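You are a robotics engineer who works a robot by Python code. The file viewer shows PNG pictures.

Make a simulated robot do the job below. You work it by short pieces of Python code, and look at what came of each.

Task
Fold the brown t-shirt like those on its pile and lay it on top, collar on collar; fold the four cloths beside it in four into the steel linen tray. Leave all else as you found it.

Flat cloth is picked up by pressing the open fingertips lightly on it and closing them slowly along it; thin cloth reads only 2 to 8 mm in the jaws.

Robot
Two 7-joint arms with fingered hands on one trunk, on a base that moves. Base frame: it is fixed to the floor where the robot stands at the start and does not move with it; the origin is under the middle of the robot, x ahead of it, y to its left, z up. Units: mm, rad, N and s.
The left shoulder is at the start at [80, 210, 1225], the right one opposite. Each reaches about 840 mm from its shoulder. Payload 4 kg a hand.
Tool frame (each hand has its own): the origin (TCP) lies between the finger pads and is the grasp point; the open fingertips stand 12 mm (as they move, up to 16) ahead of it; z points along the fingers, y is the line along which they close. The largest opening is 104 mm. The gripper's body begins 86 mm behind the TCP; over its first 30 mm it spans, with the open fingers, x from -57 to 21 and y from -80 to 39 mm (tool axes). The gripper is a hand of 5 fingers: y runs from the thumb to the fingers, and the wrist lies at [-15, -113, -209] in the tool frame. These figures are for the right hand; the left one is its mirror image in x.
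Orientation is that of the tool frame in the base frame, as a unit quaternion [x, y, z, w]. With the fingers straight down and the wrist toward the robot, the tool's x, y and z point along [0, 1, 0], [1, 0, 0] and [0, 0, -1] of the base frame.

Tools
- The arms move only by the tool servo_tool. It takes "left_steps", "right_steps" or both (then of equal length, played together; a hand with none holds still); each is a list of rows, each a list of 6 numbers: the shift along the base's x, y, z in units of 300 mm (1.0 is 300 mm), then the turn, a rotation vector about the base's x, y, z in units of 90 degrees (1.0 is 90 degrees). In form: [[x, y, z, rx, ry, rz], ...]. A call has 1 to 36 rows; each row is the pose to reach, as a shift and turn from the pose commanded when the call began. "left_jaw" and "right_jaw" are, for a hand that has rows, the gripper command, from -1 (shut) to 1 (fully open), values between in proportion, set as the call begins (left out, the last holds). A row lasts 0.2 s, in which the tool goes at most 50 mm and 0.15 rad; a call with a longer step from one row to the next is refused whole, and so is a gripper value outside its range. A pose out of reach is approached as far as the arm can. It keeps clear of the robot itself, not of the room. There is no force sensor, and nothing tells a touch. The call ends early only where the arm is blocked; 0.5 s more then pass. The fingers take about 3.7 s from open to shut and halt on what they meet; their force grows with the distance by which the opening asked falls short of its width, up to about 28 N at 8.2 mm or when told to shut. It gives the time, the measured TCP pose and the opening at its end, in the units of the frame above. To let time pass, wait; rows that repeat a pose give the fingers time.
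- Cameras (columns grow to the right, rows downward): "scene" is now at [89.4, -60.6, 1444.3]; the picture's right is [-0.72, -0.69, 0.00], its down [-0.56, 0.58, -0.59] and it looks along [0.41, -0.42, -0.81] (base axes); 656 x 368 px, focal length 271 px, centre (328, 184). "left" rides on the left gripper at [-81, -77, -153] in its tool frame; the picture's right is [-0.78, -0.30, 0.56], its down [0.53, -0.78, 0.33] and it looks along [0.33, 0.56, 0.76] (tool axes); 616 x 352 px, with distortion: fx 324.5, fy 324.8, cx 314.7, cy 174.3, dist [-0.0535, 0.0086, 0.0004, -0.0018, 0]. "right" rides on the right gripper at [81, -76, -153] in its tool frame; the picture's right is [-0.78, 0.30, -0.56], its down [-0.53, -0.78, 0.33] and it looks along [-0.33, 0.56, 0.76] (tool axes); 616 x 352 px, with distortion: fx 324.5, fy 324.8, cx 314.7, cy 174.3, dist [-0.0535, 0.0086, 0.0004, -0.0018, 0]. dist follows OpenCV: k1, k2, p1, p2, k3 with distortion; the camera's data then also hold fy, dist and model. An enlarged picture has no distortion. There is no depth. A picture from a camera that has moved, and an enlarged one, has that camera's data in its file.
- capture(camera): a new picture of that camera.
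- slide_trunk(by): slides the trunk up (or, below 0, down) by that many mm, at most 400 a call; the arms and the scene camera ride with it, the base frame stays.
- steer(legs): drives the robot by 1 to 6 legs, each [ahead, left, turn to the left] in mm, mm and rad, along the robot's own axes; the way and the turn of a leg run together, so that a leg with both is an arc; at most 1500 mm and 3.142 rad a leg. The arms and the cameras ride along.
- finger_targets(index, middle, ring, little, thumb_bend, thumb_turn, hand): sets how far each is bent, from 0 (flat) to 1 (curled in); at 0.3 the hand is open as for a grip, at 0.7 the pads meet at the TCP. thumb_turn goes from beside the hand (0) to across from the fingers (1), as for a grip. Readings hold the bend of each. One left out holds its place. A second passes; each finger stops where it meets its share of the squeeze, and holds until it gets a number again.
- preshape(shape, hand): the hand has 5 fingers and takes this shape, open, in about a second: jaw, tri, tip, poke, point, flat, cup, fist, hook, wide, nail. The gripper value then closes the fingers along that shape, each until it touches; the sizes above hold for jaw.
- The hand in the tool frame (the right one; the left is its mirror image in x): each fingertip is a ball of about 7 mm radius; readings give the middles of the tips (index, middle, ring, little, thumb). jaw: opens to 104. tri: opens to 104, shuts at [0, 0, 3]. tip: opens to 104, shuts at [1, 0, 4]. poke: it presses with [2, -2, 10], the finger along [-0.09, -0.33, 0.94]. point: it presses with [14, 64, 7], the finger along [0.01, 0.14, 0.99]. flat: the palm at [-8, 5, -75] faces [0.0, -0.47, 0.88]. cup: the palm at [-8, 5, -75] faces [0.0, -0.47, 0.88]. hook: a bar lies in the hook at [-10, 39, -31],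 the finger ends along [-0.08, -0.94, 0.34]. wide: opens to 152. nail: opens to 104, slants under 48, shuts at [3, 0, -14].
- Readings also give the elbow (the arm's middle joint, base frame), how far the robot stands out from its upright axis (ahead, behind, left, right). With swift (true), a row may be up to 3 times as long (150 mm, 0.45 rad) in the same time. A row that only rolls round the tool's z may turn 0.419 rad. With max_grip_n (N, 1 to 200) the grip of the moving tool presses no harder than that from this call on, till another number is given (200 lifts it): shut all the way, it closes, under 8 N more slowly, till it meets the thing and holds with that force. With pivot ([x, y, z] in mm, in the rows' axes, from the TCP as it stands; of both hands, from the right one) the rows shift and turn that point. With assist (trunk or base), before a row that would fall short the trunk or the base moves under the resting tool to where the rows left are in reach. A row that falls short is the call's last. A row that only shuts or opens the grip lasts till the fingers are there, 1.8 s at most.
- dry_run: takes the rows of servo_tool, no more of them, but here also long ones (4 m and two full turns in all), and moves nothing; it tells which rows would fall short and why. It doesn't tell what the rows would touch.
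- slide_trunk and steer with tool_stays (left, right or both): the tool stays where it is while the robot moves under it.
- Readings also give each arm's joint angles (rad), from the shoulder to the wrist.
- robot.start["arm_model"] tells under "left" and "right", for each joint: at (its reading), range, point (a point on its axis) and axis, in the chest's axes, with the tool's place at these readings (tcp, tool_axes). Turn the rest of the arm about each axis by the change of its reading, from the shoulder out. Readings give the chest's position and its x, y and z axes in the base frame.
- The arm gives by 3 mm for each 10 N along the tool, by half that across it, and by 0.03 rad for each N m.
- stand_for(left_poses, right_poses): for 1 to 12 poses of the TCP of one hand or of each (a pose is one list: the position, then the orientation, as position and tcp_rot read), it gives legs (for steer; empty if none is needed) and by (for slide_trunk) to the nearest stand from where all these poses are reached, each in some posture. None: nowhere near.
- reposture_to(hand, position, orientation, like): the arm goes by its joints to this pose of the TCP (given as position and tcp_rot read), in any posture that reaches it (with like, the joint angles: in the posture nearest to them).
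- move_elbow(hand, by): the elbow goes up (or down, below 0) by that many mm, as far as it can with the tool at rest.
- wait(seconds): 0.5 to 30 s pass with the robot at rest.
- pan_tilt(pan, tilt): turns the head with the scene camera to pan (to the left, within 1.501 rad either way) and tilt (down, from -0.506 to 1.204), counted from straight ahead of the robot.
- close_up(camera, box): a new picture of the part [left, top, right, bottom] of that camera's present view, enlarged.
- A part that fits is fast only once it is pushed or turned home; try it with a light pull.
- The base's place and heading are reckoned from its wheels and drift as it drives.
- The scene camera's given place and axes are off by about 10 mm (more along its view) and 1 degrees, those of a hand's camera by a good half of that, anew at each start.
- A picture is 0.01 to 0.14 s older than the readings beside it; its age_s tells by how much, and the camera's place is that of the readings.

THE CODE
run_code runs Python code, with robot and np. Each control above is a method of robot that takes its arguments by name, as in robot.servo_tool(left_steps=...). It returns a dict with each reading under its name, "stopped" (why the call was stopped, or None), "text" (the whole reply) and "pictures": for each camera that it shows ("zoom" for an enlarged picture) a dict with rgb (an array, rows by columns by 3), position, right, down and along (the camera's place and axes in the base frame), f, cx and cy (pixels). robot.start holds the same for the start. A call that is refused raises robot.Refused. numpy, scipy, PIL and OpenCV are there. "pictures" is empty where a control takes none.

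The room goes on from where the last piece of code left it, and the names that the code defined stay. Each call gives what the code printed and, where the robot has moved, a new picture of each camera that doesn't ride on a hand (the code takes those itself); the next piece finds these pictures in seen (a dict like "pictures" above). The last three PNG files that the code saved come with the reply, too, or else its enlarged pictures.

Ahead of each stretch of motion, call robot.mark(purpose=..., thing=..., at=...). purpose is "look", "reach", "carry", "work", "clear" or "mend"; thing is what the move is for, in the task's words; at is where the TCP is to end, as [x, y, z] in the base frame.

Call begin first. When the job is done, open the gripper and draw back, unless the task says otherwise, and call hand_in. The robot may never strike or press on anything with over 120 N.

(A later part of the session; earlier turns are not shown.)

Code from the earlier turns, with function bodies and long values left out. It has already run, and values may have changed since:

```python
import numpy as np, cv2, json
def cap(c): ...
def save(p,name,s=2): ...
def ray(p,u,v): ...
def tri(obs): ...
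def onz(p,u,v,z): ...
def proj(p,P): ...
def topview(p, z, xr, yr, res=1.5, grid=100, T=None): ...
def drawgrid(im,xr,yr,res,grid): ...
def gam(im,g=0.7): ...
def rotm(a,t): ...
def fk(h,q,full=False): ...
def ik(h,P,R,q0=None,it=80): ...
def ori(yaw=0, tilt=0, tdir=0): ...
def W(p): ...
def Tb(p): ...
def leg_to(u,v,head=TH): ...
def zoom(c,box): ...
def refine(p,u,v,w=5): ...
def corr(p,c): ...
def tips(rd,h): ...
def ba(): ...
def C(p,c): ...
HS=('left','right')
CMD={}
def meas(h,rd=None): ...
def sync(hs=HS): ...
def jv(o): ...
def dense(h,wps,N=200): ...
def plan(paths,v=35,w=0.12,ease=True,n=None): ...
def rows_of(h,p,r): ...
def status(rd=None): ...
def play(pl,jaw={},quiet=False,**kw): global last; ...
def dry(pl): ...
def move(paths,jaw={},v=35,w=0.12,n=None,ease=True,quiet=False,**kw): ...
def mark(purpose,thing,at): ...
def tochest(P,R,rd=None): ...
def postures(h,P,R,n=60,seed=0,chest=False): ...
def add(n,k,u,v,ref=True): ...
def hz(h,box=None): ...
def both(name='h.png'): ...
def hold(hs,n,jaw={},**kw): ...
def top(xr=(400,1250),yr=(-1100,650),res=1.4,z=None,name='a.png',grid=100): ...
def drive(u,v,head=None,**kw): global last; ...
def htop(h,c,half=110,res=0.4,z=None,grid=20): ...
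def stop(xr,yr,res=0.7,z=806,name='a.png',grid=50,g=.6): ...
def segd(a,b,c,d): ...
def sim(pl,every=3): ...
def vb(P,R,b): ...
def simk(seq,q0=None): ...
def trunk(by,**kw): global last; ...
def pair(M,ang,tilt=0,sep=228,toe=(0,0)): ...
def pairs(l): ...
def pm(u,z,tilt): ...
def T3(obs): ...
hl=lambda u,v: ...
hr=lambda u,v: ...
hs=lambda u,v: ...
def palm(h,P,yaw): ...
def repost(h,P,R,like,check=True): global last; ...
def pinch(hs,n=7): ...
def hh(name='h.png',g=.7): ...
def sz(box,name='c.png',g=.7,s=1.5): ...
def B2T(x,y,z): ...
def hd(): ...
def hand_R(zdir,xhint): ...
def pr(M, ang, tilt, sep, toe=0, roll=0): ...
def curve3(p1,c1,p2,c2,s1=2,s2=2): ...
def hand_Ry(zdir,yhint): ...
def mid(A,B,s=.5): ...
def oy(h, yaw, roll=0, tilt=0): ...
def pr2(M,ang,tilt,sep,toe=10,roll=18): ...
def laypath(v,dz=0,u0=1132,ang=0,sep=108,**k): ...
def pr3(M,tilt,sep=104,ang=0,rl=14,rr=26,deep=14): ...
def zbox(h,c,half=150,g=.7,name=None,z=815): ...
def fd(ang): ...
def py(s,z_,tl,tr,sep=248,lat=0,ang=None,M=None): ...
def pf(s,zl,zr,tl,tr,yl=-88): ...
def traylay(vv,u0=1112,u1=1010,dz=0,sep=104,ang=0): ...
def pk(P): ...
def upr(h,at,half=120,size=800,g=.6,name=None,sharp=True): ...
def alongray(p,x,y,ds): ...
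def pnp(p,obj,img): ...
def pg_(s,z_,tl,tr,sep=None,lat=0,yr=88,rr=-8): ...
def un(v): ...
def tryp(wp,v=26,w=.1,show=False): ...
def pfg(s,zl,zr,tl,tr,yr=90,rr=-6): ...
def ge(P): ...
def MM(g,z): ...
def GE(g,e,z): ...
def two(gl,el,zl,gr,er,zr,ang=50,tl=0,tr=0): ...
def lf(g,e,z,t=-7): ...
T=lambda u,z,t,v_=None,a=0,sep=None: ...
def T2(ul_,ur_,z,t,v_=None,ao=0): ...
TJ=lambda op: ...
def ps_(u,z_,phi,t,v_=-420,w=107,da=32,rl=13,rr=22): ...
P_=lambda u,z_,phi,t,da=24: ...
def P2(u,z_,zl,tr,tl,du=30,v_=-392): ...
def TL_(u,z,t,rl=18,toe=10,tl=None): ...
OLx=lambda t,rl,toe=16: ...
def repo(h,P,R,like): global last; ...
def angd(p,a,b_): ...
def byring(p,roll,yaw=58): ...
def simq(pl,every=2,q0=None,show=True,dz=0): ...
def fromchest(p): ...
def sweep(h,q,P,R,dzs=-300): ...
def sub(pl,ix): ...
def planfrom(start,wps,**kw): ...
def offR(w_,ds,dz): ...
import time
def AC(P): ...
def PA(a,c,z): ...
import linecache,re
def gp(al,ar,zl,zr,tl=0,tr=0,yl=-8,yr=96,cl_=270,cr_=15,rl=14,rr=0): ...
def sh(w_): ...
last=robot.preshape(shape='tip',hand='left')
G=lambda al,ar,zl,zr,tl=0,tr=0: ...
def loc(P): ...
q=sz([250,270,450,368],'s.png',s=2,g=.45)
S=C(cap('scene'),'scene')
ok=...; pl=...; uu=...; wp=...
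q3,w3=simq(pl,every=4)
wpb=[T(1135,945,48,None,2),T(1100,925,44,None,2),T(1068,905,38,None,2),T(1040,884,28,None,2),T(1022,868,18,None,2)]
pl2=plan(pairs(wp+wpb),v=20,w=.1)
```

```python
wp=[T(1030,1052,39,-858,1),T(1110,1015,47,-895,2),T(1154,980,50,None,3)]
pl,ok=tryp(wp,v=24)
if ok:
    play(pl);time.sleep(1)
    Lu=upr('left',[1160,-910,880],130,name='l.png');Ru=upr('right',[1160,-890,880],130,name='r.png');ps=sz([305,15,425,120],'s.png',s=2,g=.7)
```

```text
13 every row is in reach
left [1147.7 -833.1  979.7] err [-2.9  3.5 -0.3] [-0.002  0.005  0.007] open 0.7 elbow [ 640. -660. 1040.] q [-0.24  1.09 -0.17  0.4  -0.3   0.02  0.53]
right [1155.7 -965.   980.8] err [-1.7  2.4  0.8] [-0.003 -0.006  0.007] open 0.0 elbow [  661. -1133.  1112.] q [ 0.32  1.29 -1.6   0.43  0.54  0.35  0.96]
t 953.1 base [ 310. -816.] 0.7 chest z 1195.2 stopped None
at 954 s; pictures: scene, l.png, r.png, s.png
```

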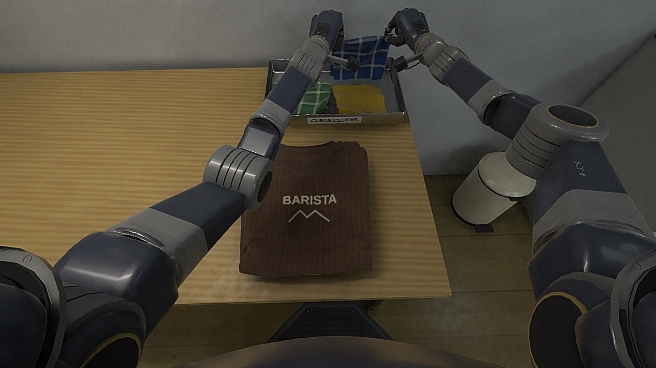

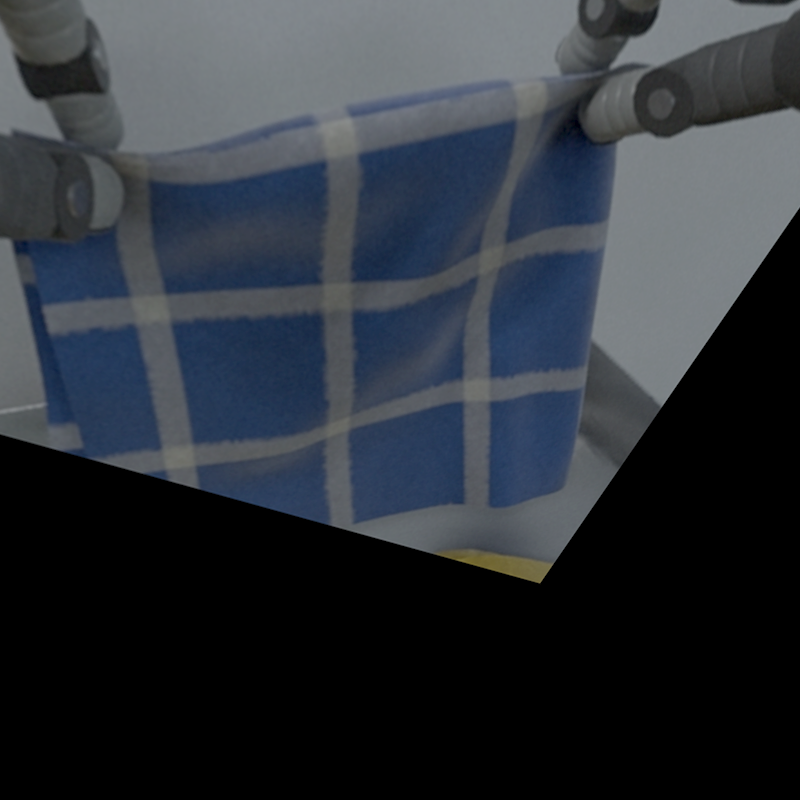

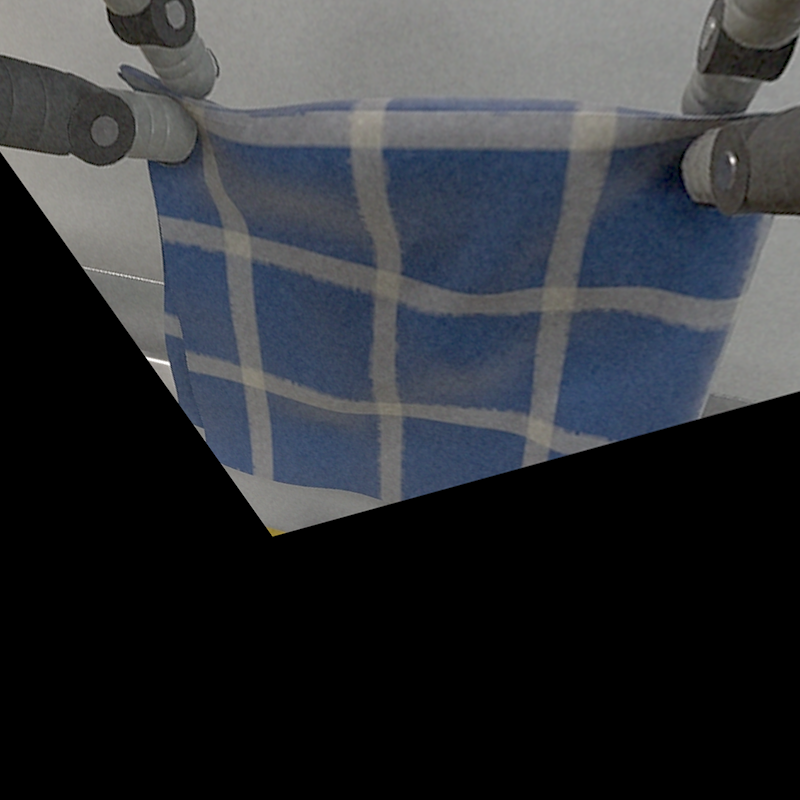

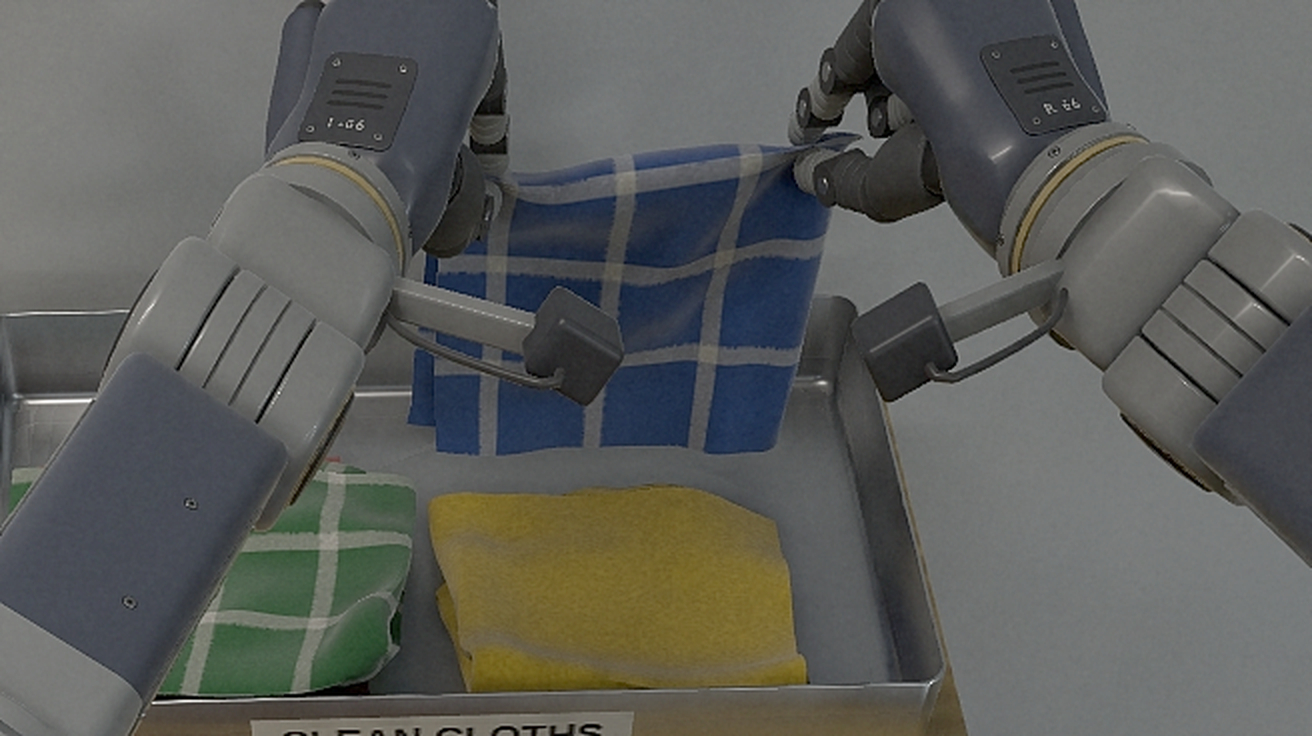

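```python
print('s3 bottom',T3([(ps,696/2,449/2),(Lu,477,507)]))
print('s2 bottom',T3([(ps,591/2,446/2),(Lu,342,524),(Ru,391,500)]))
print('s1 bottom',T3([(ps,488/2,455/2),(Ru,263,478)]))
print('right corner',T3([(ps,776/2,449/2),(Lu,562,489)]))
for nm,px in [('y farL',(432,497)),('y far mid',(570,492)),('y far',(680,486)),('y farR',(778,521)),('y nearR',(806,660)),('y nearL',(468,660)),('green far R',(414,487)),('green R',(402,610))]:
    print(nm,[Tb(onz(ps,px[0]/2,px[1]/2,z)).round(0).tolist() for z in (815,825,835)])
print('front rim',Tb(onz(ps,470/2,696/2,850)).round(0),Tb(onz(ps,810/2,686/2,850)).round(0),'right rim',Tb(onz(ps,945/2,660/2,850)).round(0),'back floor',Tb(onz(ps,380/2,396/2,803)).round(0),Tb(onz(ps,810/2,383/2,803)).round(0))
```

```text
s3 bottom (array([1150.5, -935.8,  835.2]), [0.0, 0.0])
s2 bottom (array([1157.7, -887.6,  832.7]), [1.5, 0.6, 1.9])
s1 bottom (array([1149.5, -839. ,  833.6]), [1.5, 1.5])
right corner (array([1160.6, -974.7,  826.9]), [0.6, 0.6])
y farL [[1141.0, -814.0, 815.0], [1129.0, -814.0, 825.0], [1117.0, -814.0, 835.0]]
y far mid [[1145.0, -879.0, 815.0], [1133.0, -878.0, 825.0], [1121.0, -877.0, 835.0]]
y far [[1150.0, -931.0, 815.0], [1137.0, -929.0, 825.0], [1125.0, -927.0, 835.0]]
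y farR [[1126.0, -975.0, 815.0], [1114.0, -972.0, 825.0], [1102.0, -970.0, 835.0]]
y nearR [[1036.0, -980.0, 815.0], [1026.0, -977.0, 825.0], [1016.0, -974.0, 835.0]]
y nearL [[1035.0, -831.0, 815.0], [1024.0, -830.0, 825.0], [1014.0, -830.0, 835.0]]
green far R [[1148.0, -805.0, 815.0], [1135.0, -805.0, 825.0], [1123.0, -805.0, 835.0]]
green R [[1065.0, -801.0, 815.0], [1055.0, -801.0, 825.0], [1044.0, -801.0, 835.0]]
front rim [ 978. -830.  850.] [ 985. -971.  850.] right rim [ 1001. -1028.   850.] back floor [1229. -787.  803.] [ 1242. -1003.   803.]
at 954 s; pictures: none, as the robot has not moved
```

```python
vv=-908
wp=[T(1146,963,49,None,3),T(1126,951,47,None,2.5),T(1096,934,44,None,2)]
pl,ok=tryp(wp,v=11,show=True);q3,w3=simq(pl,every=2)
if ok and w3<3:
    play(pl)
    Lu=upr('left',[1130,-920,860],110,name='l.png');Ru=upr('right',[1130,-880,860],110,name='r.png');ps=sz([310,40,420,120],'s.png',s=2,g=.7)
```

```text
9 every row is in reach
0  l [1149. -838.  976.] e0/0.00 elb[ 332.  144. -146.] q4 0.31 q6 0.07 | r [1156. -969.  976.] e0/0.00 elb[ 347. -315.  -83.] q4 0.38 q6 0.37 | gap 51 4 4
3  l [1132. -843.  955.] e0/0.00 elb[ 320.  152. -169.] q4 0.43 q6 0.00 | r [1138. -973.  955.] e0/0.00 elb[ 333. -336.  -95.] q4 0.52 q6 0.30 | gap 51 4 4
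6  l [1105. -843.  940.] e0/0.00 elb[ 305.  177. -194.] q4 0.64 q6 -0.12 | r [1109. -973.  940.] e0/0.00 elb[ 313. -362. -109.] q4 0.73 q6 0.18 | gap 51 4 4
8  l [1094. -843.  934.] e0/0.00 elb[ 299.  184. -202.] q4 0.70 q6 -0.17 | r [1098. -973.  934.] e0/0.00 elb[ 304. -370. -115.] q4 0.80 q6 0.14 | gap 51 4 4
0  l e0 elb[ 332.  144. -146.] q[-0.26  1.13 -0.08  0.31 -0.33  0.07  0.48] | r e0 elb[ 347. -315.  -83.] q[ 0.31  1.28 -1.62  0.38  0.54  0.37  0.99] |
2  l e0 elb[ 325.  143. -157.] q[-0.28  1.08 -0.07  0.35 -0.33  0.05  0.47] | r e0 elb[ 340. -324.  -90.] q[ 0.35  1.26 -1.62  0.44  0.54  0.35  0.96] |
4  l e0 elb[ 315.  162. -179.] q[-0.23  1.   -0.25  0.51 -0.27 -0.05  0.57] | r e0 elb[ 326. -346. -100.] q[ 0.44  1.23 -1.59  0.6   0.54  0.25  0.89] |
6  l e0 elb[ 305.  177. -194.] q[-0.18  0.93 -0.36  0.64 -0.2  -0.12  0.59] | r e0 elb[ 313. -362. -109.] q[ 0.51  1.2  -1.57  0.73  0.54  0.18  0.85] |
8  l e0 elb[ 299.  184. -202.] q[-0.16  0.89 -0.4   0.7  -0.16 -0.17  0.59] | r e0 elb[ 304. -370. -115.] q[ 0.55  1.18 -1.56  0.8   0.53  0.14  0.83] |
left [1090.8 -839.4  934.1] err [-2.9  3.1  0.1] [-0.002  0.009  0.007] open 0.7 elbow [ 605. -625.  989.] q [-0.14  0.87 -0.42  0.75 -0.14 -0.19  0.58]
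right [1096.9 -971.3  934.6] err [-1.4  2.1  0.6] [-0.001 -0.006  0.011] open 0.0 elbow [  620. -1185.  1078.] q [ 0.55  1.17 -1.55  0.81  0.52  0.14  0.83]
t 956.6 base [ 310. -816.] 0.7 chest z 1195.2 stopped None
at 957 s; pictures: scene, l.png, r.png, s.png
```

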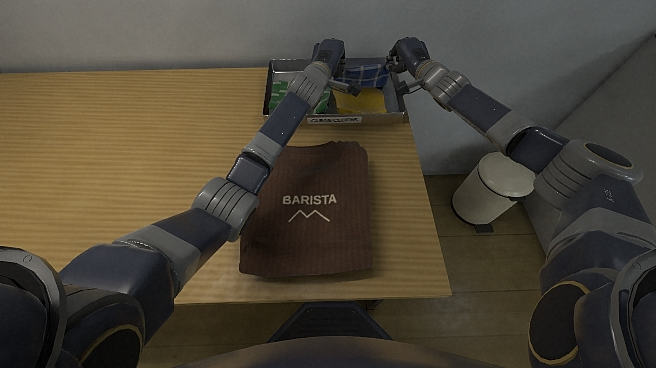

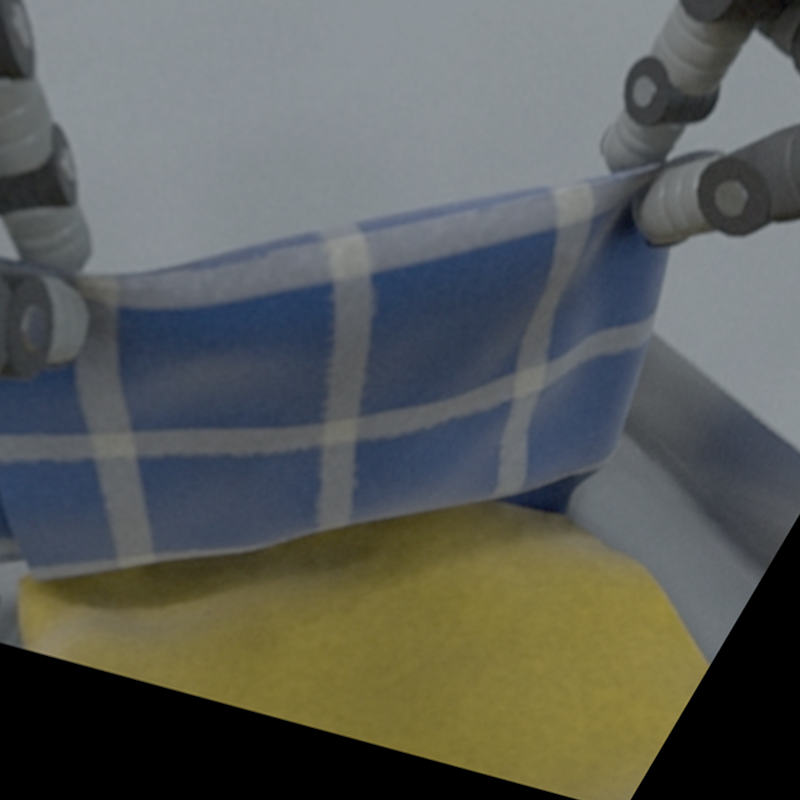

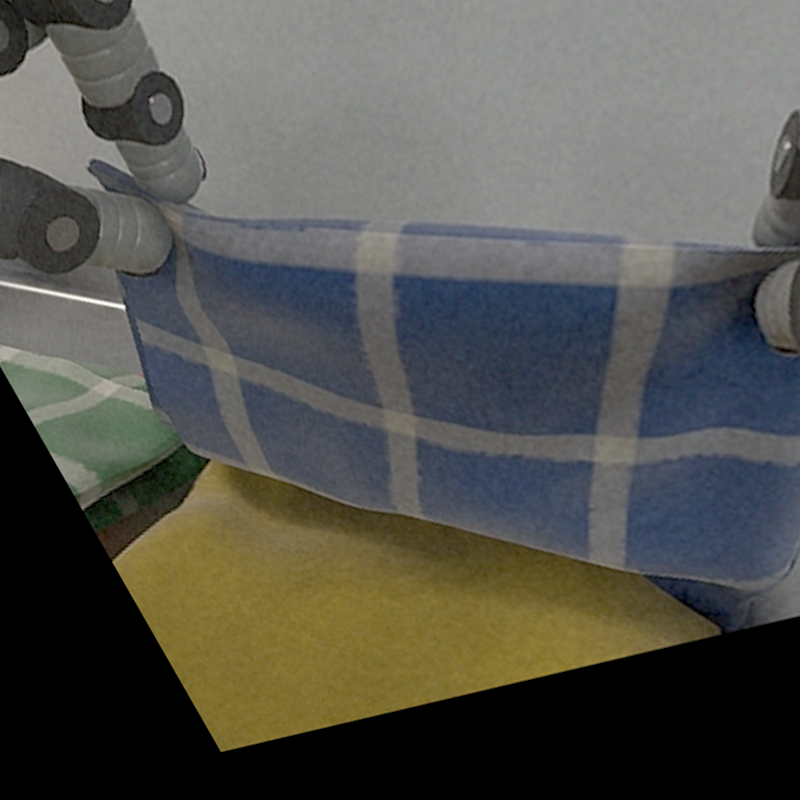

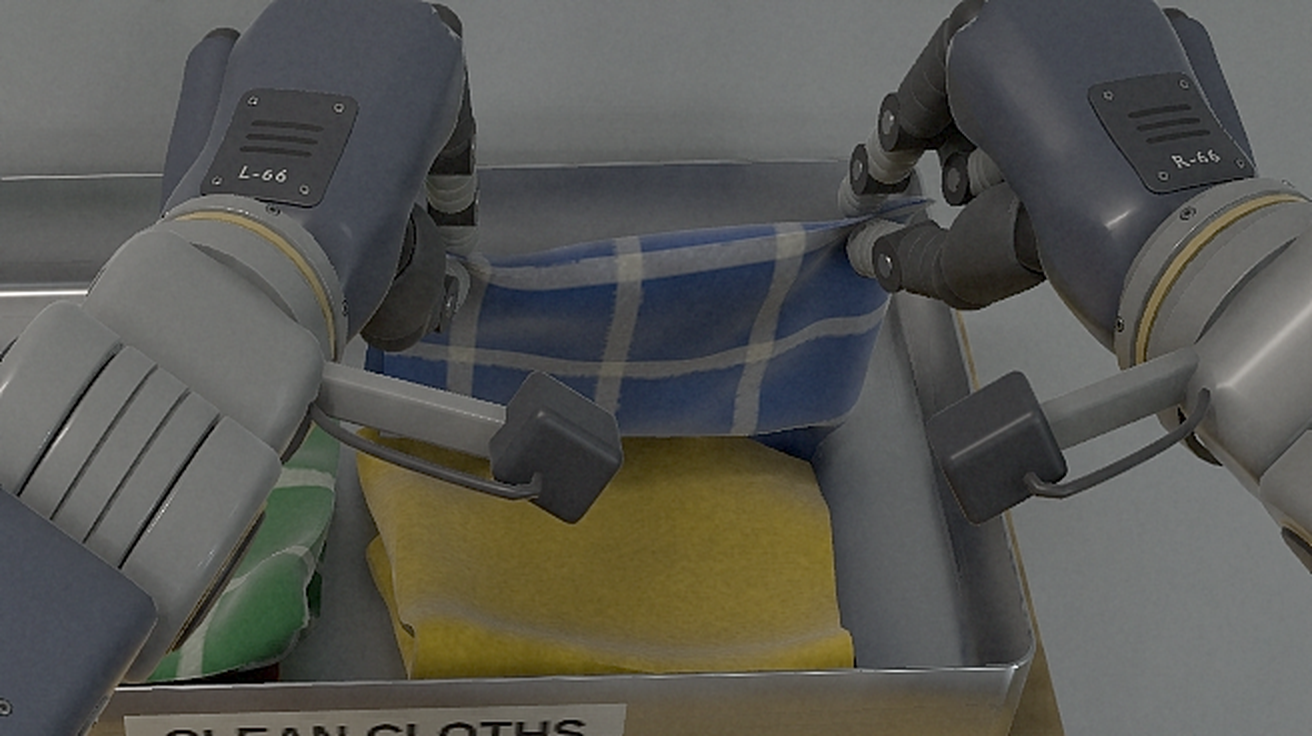

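```python
Lu=upr('left',[1135,-965,825],50,name='l.png',g=.55);ps=sz([365,75,395,100],'s.png',s=2,g=.55)
wp=[T(1066,914,38,None,2),T(1040,892,29,None,2),T(1020,872,19,None,2)]
pl,ok=tryp(wp,v=13,show=True);q3,w3=simq(pl,every=2)
```

```text
9 every row is in reach
0  l [1089. -843.  931.] e0/0.00 elb[ 297.  187. -204.] q4 0.73 q6 -0.19 | r [1094. -973.  931.] e0/0.00 elb[ 302. -373. -115.] q4 0.82 q6 0.12 | gap 51 4 4
3  l [1059. -843.  910.] e0/0.00 elb[ 286.  203. -217.] q4 0.87 q6 -0.36 | r [1063. -973.  910.] e0/0.00 elb[ 295. -392.  -99.] q4 0.95 q6 0.02 | gap 51 4 4
6  l [1029. -843.  883.] e0/0.00 elb[ 286.  212. -217.] q4 0.93 q6 -0.57 | r [1033. -973.  883.] e0/0.00 elb[ 315. -392.  -33.] q4 1.01 q6 0.01 | gap 51 4 4
8  l [1018. -843.  872.] e0/0.00 elb[ 289.  212. -214.] q4 0.92 q6 -0.66 | r [1022. -973.  872.] e0/0.00 elb[ 332. -369.    8.] q4 1.01 q6 0.08 | gap 51 4 4
0  l e0 elb[ 297.  187. -204.] q[-0.15  0.88 -0.42  0.73 -0.13 -0.19  0.58] | r e0 elb[ 302. -373. -115.] q[ 0.56  1.18 -1.57  0.82  0.52  0.12  0.85] |
2  l e0 elb[ 289.  198. -214.] q[-0.11  0.84 -0.5   0.83 -0.05 -0.29  0.56] | r e0 elb[ 295. -386. -109.] q[ 0.61  1.19 -1.64  0.91  0.54  0.05  0.89] |
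4  l e0 elb[ 285.  207. -218.] q[-0.07  0.82 -0.56  0.9   0.08 -0.43  0.52] | r e0 elb[ 298. -396.  -83.] q[ 0.64  1.27 -1.79  0.98  0.63 -0.    0.99] |
6  l e0 elb[ 286.  212. -217.] q[-0.05  0.82 -0.58  0.93  0.2  -0.57  0.48] | r e0 elb[ 315. -392.  -33.] q[ 0.6   1.43 -2.05  1.01  0.8   0.01  1.15] |
8  l e0 elb[ 289.  212. -214.] q[-0.05  0.83 -0.59  0.92  0.28 -0.66  0.46] | r e0 elb[ 332. -369.    8.] q[ 0.51  1.55 -2.3   1.01  0.93  0.08  1.31] |
at 957 s; pictures: scene, l.png, s.png
```

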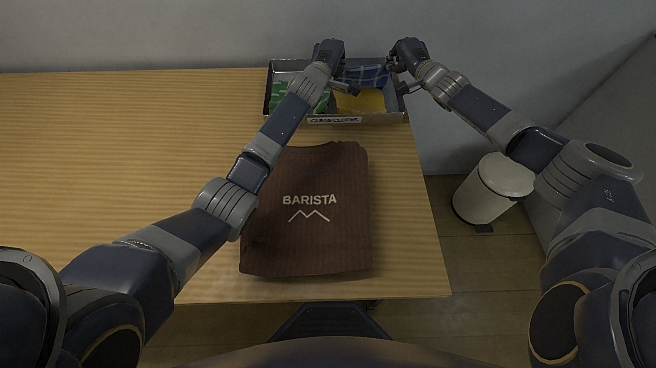

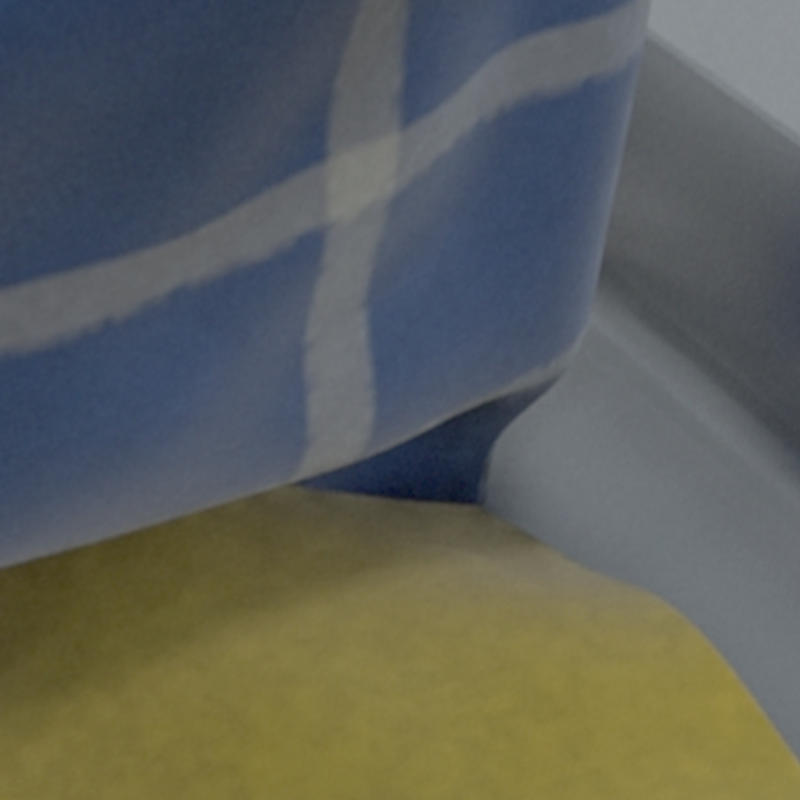

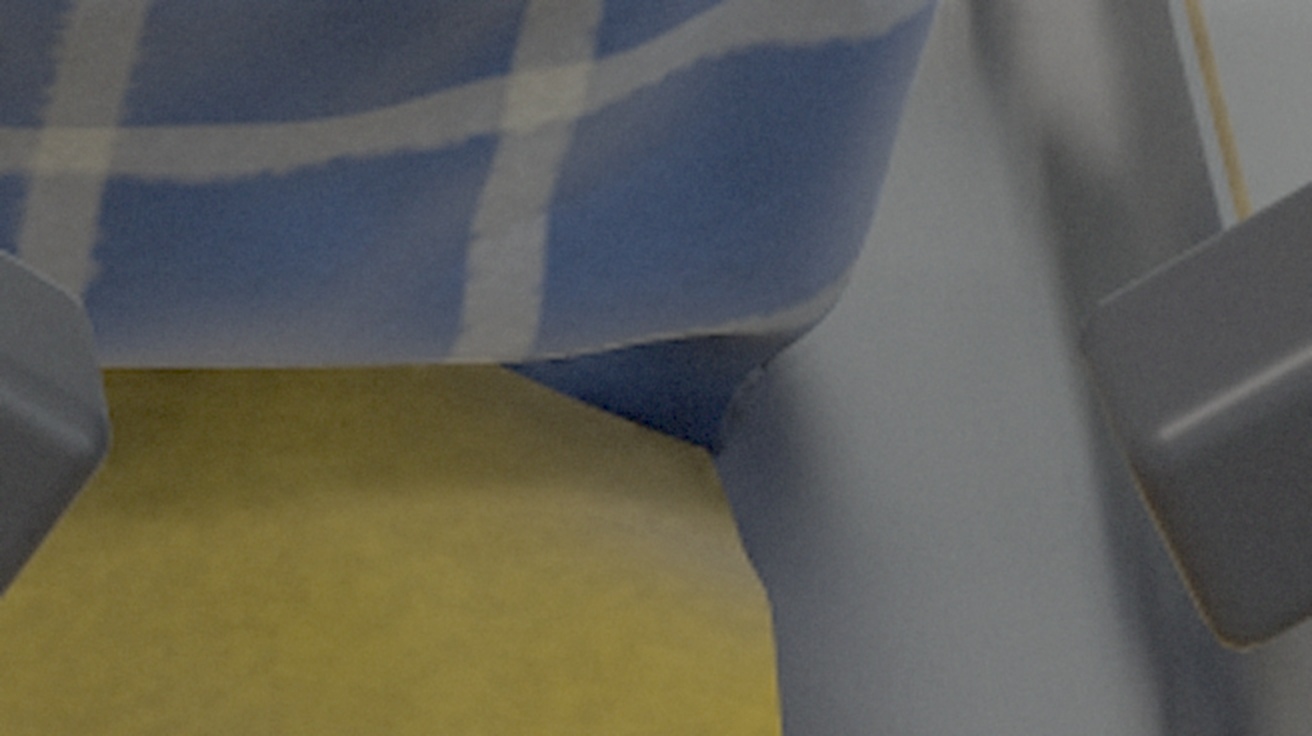

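```python
wp=[T(1066,915,38,None,2),T(1040,893,29,None,2),T(1024,877,21,None,2)]
pl,ok=tryp(wp,v=12)
if ok:
    play(pl)
    Lu=upr('left',[1085,-920,840],110,name='l.png');Ru=upr('right',[1085,-880,840],110,name='r.png');ps=sz([310,55,420,130],'s.png',s=2,g=.7)
```

```text
9 every row is in reach
left [1019.  -840.2  877. ] err [-2.7  2.3  0. ] [-0.004  0.005  0.002] open 0.6 elbow [ 597. -594.  979.] q [-0.01  0.83 -0.64  0.96  0.27 -0.65  0.49]
right [1025.6 -971.8  877.6] err [-0.6  1.7  0.6] [ 0.002 -0.009  0.004] open 0.0 elbow [  640. -1197.  1184.] q [ 0.56  1.5  -2.17  1.03  0.87  0.03  1.21]
t 959.2 base [ 310. -816.] 0.7 chest z 1194.3 stopped None
at 959 s; pictures: scene, l.png, r.png, s.png
```

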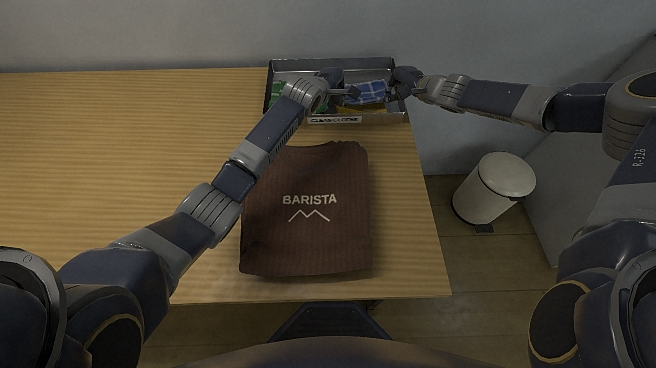

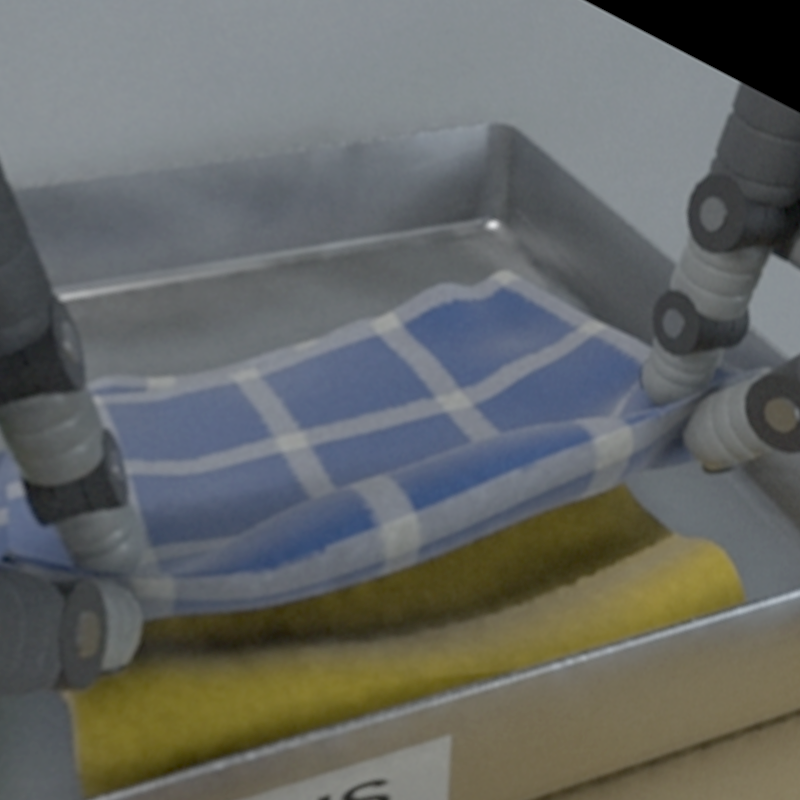

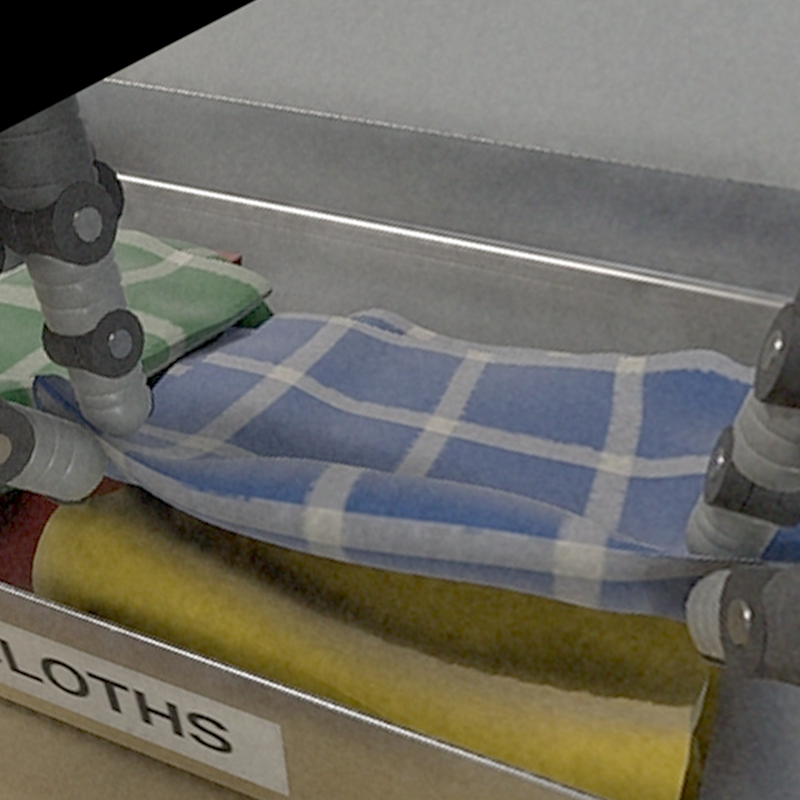

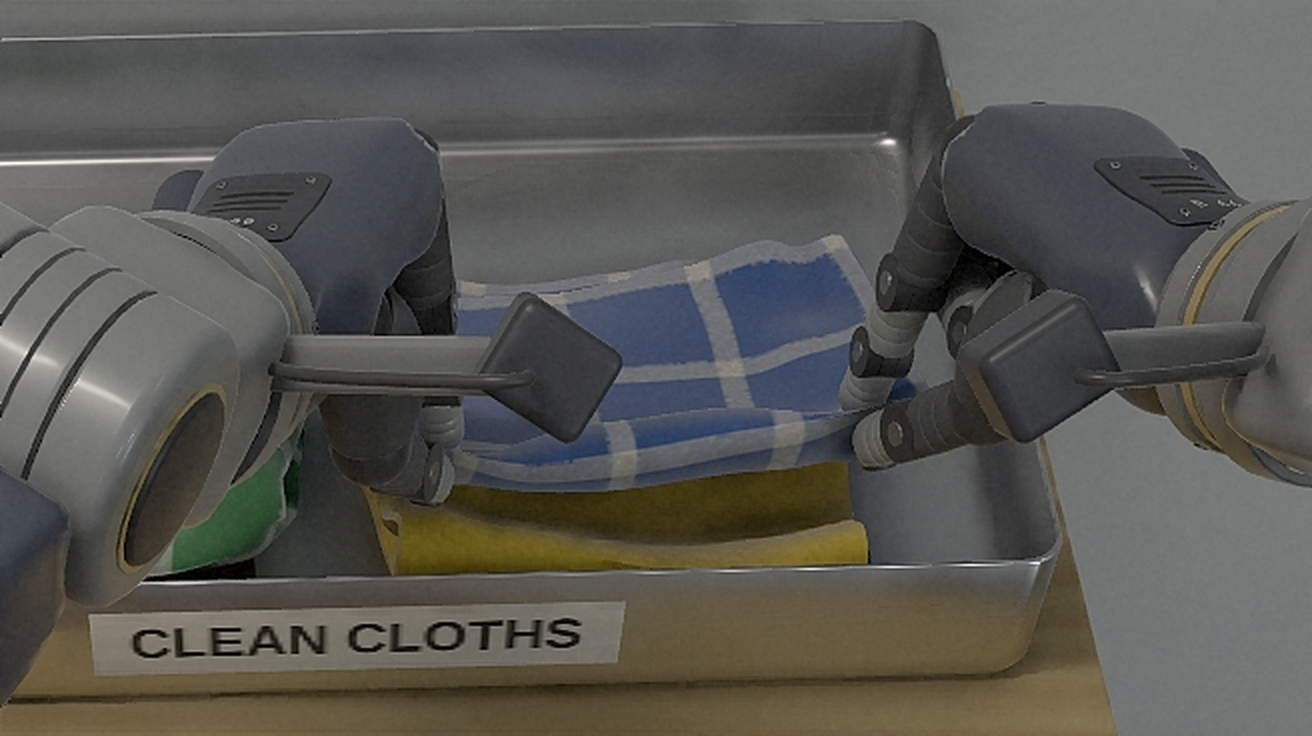

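```python
wp=[T(1017,866,19,None,2)]
pl,ok=tryp(wp,v=6);q3,w3=simq(pl,every=2)
if ok and w3<3:
    play(pl,quiet=True)
    mark('clear','blue cloth',[980,-965,990])
    move(pairs([T(1016,876,19,None,2)]),{'left':44,'right':44},n=8,ease=False)
    for h in HS: print(h,Tb(tips(last,h)).round(1)[[0,4]].tolist())
    Lu=upr('left',[1055,-920,840],110,name='l.png');Ru=upr('right',[1055,-880,840],110,name='r.png');ps=sz([310,55,420,130],'s.png',s=2,g=.7)
```

```text
3 every row is in reach
0  l e0 elb[ 291.  217. -213.] q[-0.03  0.84 -0.64  0.93  0.27 -0.64  0.49] | r e0 elb[ 327. -377.   -2.] q[ 0.54  1.52 -2.23  1.01  0.9   0.05  1.25] |
2  l e0 elb[ 289.  217. -214.] q[-0.03  0.83 -0.64  0.93  0.28 -0.65  0.49] | r e0 elb[ 330. -373.    1.] q[ 0.53  1.53 -2.27  1.01  0.92  0.07  1.28] |
left [1010.7 -839.3  876.2] err [-3.   3.2  0.2] [0.001 0.007 0.003] open 45.9 elbow [ 596. -593.  978.] q [-0.01  0.82 -0.64  0.99  0.28 -0.7   0.49]
right [1017.2 -971.   876.7] err [-1.1  2.4  0.7] [-0.003 -0.009  0.006] open 44.9 elbow [  643. -1194.  1199.] q [ 0.55  1.54 -2.23  1.06  0.9   0.03  1.26]
t 962.3 base [ 310. -816.] 0.7 chest z 1194.3 stopped None
left [[1038.6, -844.9, 881.4], [982.1, -835.7, 864.1]]
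right [[1044.7, -963.8, 883.1], [990.2, -976.8, 864.1]]
at 962 s; pictures: scene, l.png, r.png, s.png
```

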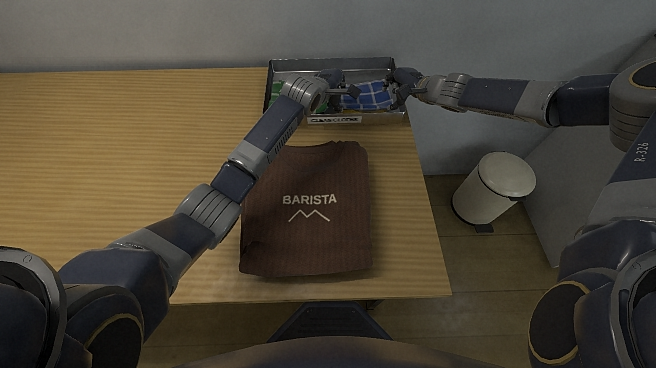

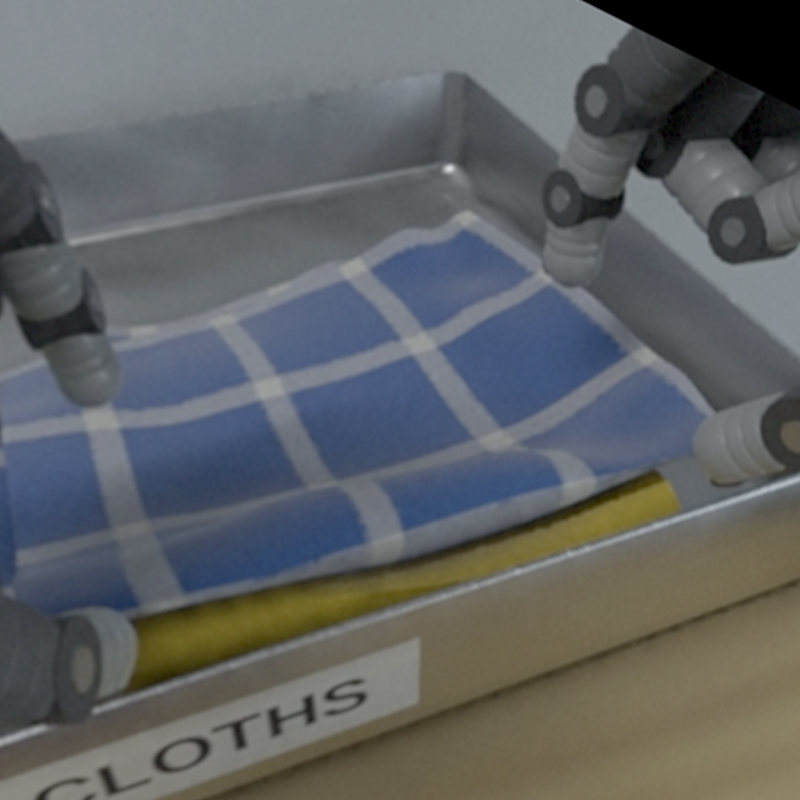

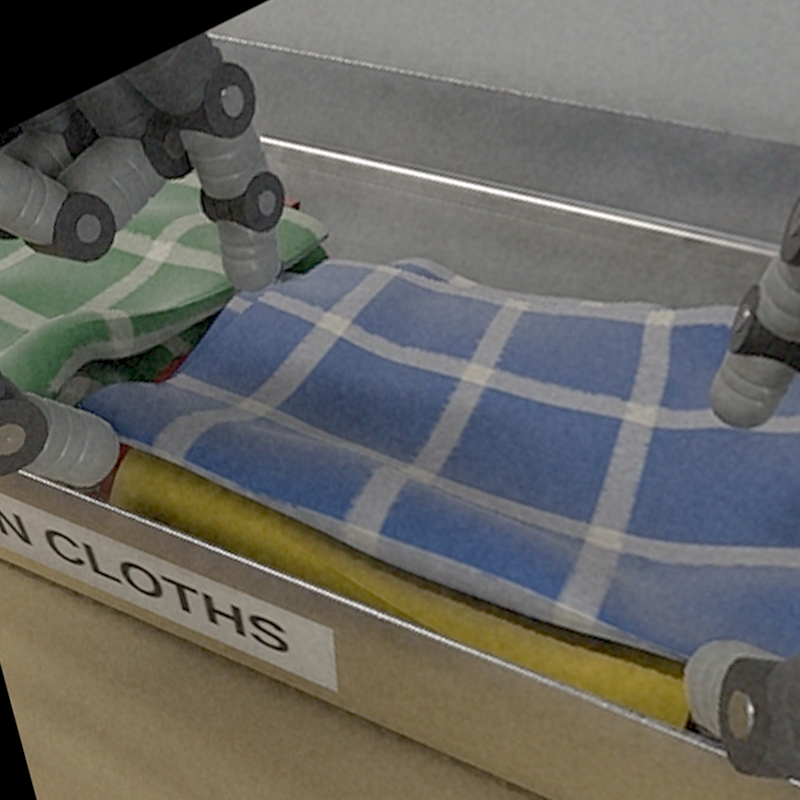

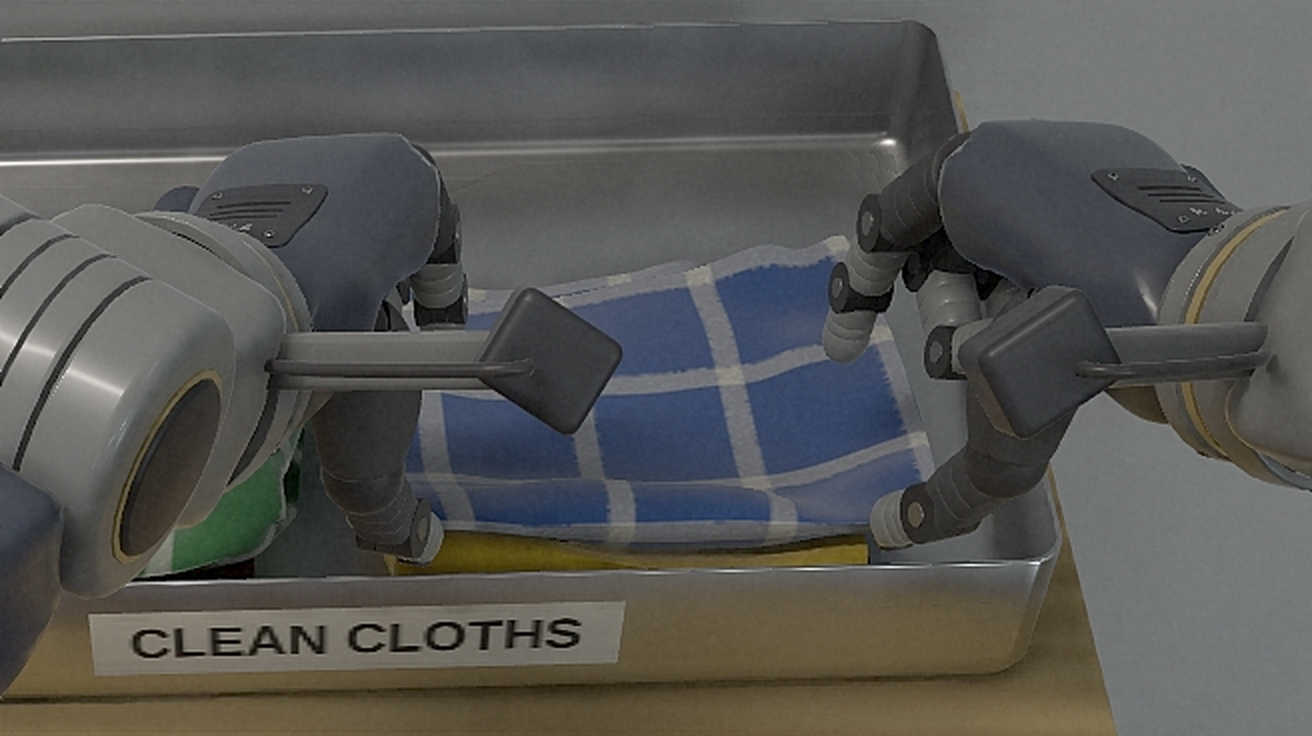

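```python
Lc,Rc=CMD['left'][0],CMD['right'][0]
OLx=lambda t,rl,toe=16:rotm([0,1,0],-np.radians(t))@oy('left',-toe,rl)
ORx=lambda t,rl,toe=10:rotm([0,1,0],-np.radians(t))@oy('right',toe,rl)
wA={'left':(Lc+[-8,3,18],OLx(19,19,9)),'right':(Rc+[-8,-2,18],ORx(18,17,12))}
wB={'left':(Lc+[-28,28,70],OLx(19,20,10)),'right':(Rc+[-26,-18,70],ORx(14,13,12))}
wC={'left':(np.array([930,-640,1040.]),OLx(16,18,10)),'right':(np.array([940,-1050,1030.]),ORx(10,10,12))}
pl,ok=tryp([wA,wB,wC],v=26);q3,w3=simq(pl,every=2)
if ok and w3<3:
    mark('clear','blue cloth',wC['right'][0])
    k=3
    play({h:(p_[:k],r_[:k]) for h,(p_,r_) in pl.items()},quiet=True)
    play({h:(p_[k:],r_[k:]) for h,(p_,r_) in pl.items()},{'left':104,'right':104})
    ps=sz([255,45,420,138],'s.png',s=2,g=.7);p=stop((920,1280),(-1060,-580),0.45,z=835,name='a.png');hh()
```

```text
13 right hand would fall short: row 7 (row 7: the arm would meet the robot's body; short by 17.0 mm and 0.017 rad; another posture of the arm reaches the last pose; with assist the robot looks for a place from which the rows are in reach)
0  l e0 elb[ 289.  222. -214.] q[-0.01  0.83 -0.64  1.    0.31 -0.7   0.47] | r e0 elb[ 327. -376.   22.] q[ 0.54  1.6  -2.28  1.08  0.94  0.03  1.3 ] |
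2  l e0 elb[ 286.  237. -216.] q[ 0.07  0.82 -0.63  1.16  0.38 -0.84  0.41] | r e0 elb[ 323. -358.   91.] q[ 0.5   1.82 -2.44  1.21  1.03  0.04  1.42] |
4  l e0 elb[ 283.  253. -216.] q[ 0.15  0.82 -0.62  1.3   0.44 -0.97  0.37] | r e0 elb[ 309. -343.  137.] q[ 0.49  1.99 -2.55  1.29  0.69  0.08  1.89] |
6  l e0 elb[ 281.  270. -214.] q[ 0.23  0.83 -0.6   1.42  0.49 -1.1   0.33] | r e0 elb[ 291. -345.  163.] q[ 0.53  2.09 -2.55  1.36  0.43  0.12  2.18] |
8  l e0 elb[ 278.  289. -211.] q[ 0.32  0.85 -0.58  1.5   0.57 -1.22  0.27] | r e7 elb[ 277. -348.  178.] q[ 0.56  2.14 -2.55  1.38  0.33  0.18  2.28] |
10  l e0 elb[ 272.  310. -208.] q[ 0.43  0.86 -0.53  1.55  0.66 -1.31  0.19] | r e22 elb[ 272. -355.  178.] q[ 0.6   2.14 -2.55  1.34  0.31  0.26  2.28] |
12  l e0 elb[ 266.  323. -206.] q[ 0.49  0.87 -0.51  1.56  0.72 -1.36  0.13] | r e28 elb[ 269. -359.  178.] q[ 0.62  2.14 -2.55  1.33  0.3   0.29  2.27] |
at 962 s; pictures: scene
```

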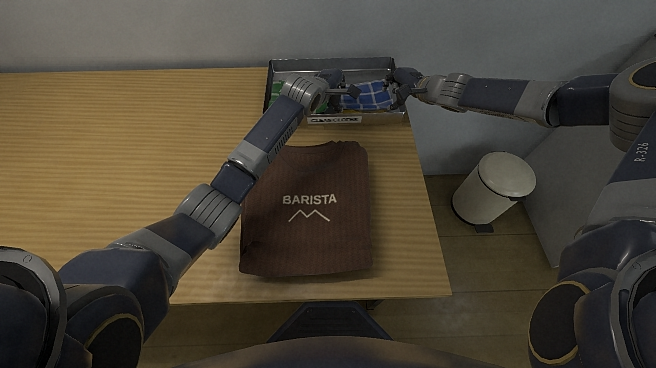

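```python
for tA,tB,tC,rl in [(22,30,40,20),(24,36,48,22)]:
    wA={'left':(Lc+[-8,3,18],OLx(19,19,9)),'right':(Rc+[-6,-2,20],ORx(tA,18,12))}
    wB={'left':(Lc+[-28,28,70],OLx(19,20,10)),'right':(Rc+[-20,-18,72],ORx(tB,rl-1,12))}
    wC={'left':(np.array([930,-640,1040.]),OLx(18,20,10)),'right':(np.array([950,-1060,1040.]),ORx(tC,rl,12))}
    pl,ok=tryp([wA,wB,wC],v=26);q3,w3=simq(pl,every=3)
```

```text
13 every row is in reach
0  l e0 elb[ 289.  222. -214.] q[-0.01  0.83 -0.64  1.    0.31 -0.7   0.47] | r e0 elb[ 319. -388.    4.] q[ 0.59  1.54 -2.18  1.09  0.89  0.01  1.23] |
3  l e0 elb[ 284.  245. -216.] q[ 0.11  0.82 -0.63  1.24  0.42 -0.9   0.39] | r e0 elb[ 264. -443.  -33.] q[ 0.83  1.44 -1.86  1.32  0.66 -0.13  1.08] |
6  l e0 elb[ 279.  270. -216.] q[ 0.23  0.82 -0.6   1.42  0.5  -1.08  0.32] | r e0 elb[ 233. -466.  -16.] q[ 0.96  1.5  -1.82  1.45  0.65 -0.12  1.08] |
9  l e0 elb[ 270.  300. -214.] q[ 0.38  0.84 -0.55  1.54  0.63 -1.24  0.22] | r e0 elb[ 201. -483.   -2.] q[ 1.08  1.55 -1.8   1.54  0.65 -0.08  1.07] |
12  l e0 elb[ 259.  323. -212.] q[ 0.51  0.84 -0.5   1.58  0.75 -1.32  0.11] | r e0 elb[ 177. -493.   -1.] q[ 1.17  1.55 -1.79  1.58  0.63 -0.02  1.06] |
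13 every row is in reach
0  l e0 elb[ 289.  221. -214.] q[-0.01  0.83 -0.63  0.99  0.31 -0.7   0.47] | r e0 elb[ 316. -393.   -6.] q[ 0.6   1.51 -2.14  1.09  0.86 -0.01  1.2 ] |
3  l e0 elb[ 285.  245. -216.] q[ 0.11  0.82 -0.63  1.23  0.41 -0.9   0.39] | r e0 elb[ 246. -445.  -79.] q[ 0.89  1.29 -1.75  1.32  0.55 -0.09  0.99] |
6  l e0 elb[ 279.  270. -216.] q[ 0.23  0.82 -0.6   1.42  0.5  -1.08  0.33] | r e0 elb[ 215. -467.  -69.] q[ 1.01  1.33 -1.72  1.45  0.53 -0.07  0.98] |
9  l e0 elb[ 270.  300. -214.] q[ 0.38  0.84 -0.55  1.54  0.63 -1.24  0.22] | r e0 elb[ 184. -484.  -59.] q[ 1.13  1.36 -1.71  1.54  0.52 -0.02  0.97] |
12  l e0 elb[ 259.  323. -212.] q[ 0.51  0.84 -0.5   1.58  0.75 -1.32  0.11] | r e0 elb[ 160. -492.  -59.] q[ 1.22  1.36 -1.71  1.58  0.5   0.05  0.96] |
at 962 s; pictures: scene
```

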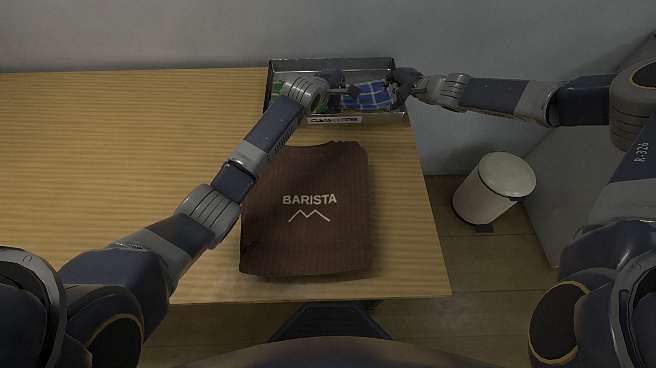

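```python
wA={'left':(Lc+[-8,3,18],OLx(19,19,9)),'right':(Rc+[-6,-2,20],ORx(22,18,12))}
wB={'left':(Lc+[-28,28,70],OLx(19,20,10)),'right':(Rc+[-20,-18,72],ORx(29,18,12))}
wC={'left':(np.array([915,-610,1030.]),OLx(16,20,10)),'right':(np.array([940,-1055,1020.]),ORx(34,18,12))}
pl,ok=tryp([wA,wB,wC],v=26);q3,w3=simq(pl,every=6)
if ok and w3<3:
    mark('clear','blue cloth',wC['right'][0])
    k=3
    play({h:(p_[:k],r_[:k]) for h,(p_,r_) in pl.items()},quiet=True)
    play({h:(p_[k:],r_[k:]) for h,(p_,r_) in pl.items()},{'left':104,'right':104})
    ps=sz([255,45,420,138],'s.png',s=2,g=.7);p=stop((920,1280),(-1060,-580),0.45,z=835,name='a.png');hh()
```

```text
14 every row is in reach
0  l e0 elb[ 289.  222. -214.] q[-0.01  0.83 -0.64  1.    0.31 -0.7   0.47] | r e0 elb[ 319. -388.    4.] q[ 0.59  1.54 -2.18  1.09  0.89  0.01  1.23] |
6  l e0 elb[ 277.  270. -218.] q[ 0.23  0.81 -0.6   1.42  0.5  -1.09  0.32] | r e0 elb[ 242. -461.   -3.] q[ 0.93  1.54 -1.86  1.44  0.69 -0.15  1.1 ] |
12  l e0 elb[ 250.  328. -217.] q[ 0.55  0.82 -0.49  1.59  0.78 -1.36  0.07] | r e0 elb[ 188. -488.   20.] q[ 1.13  1.62 -1.85  1.61  0.69 -0.09  1.1 ] |
13  l e0 elb[ 247.  332. -217.] q[ 0.58  0.82 -0.48  1.59  0.8  -1.38  0.05] | r e0 elb[ 184. -489.   19.] q[ 1.14  1.61 -1.85  1.61  0.69 -0.09  1.09] |
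left [ 912.8 -607.2 1030.1] err [-2.2  2.8  0.1] [-0.005  0.005  0.005] open 100.0 elbow [ 552. -482.  977.] q [ 0.59  0.82 -0.48  1.6   0.81 -1.39  0.05]
right [  938.4 -1052.6  1020.6] err [-1.6  2.4  0.6] [-0.001 -0.005  0.008] open 98.6 elbow [  502. -1306.  1211.] q [ 1.15  1.6  -1.84  1.62  0.69 -0.09  1.07]
t 966.8 base [ 310. -816.] 0.7 chest z 1195.8 stopped None
at 967 s; pictures: scene, s.png, a.png, h.png
```

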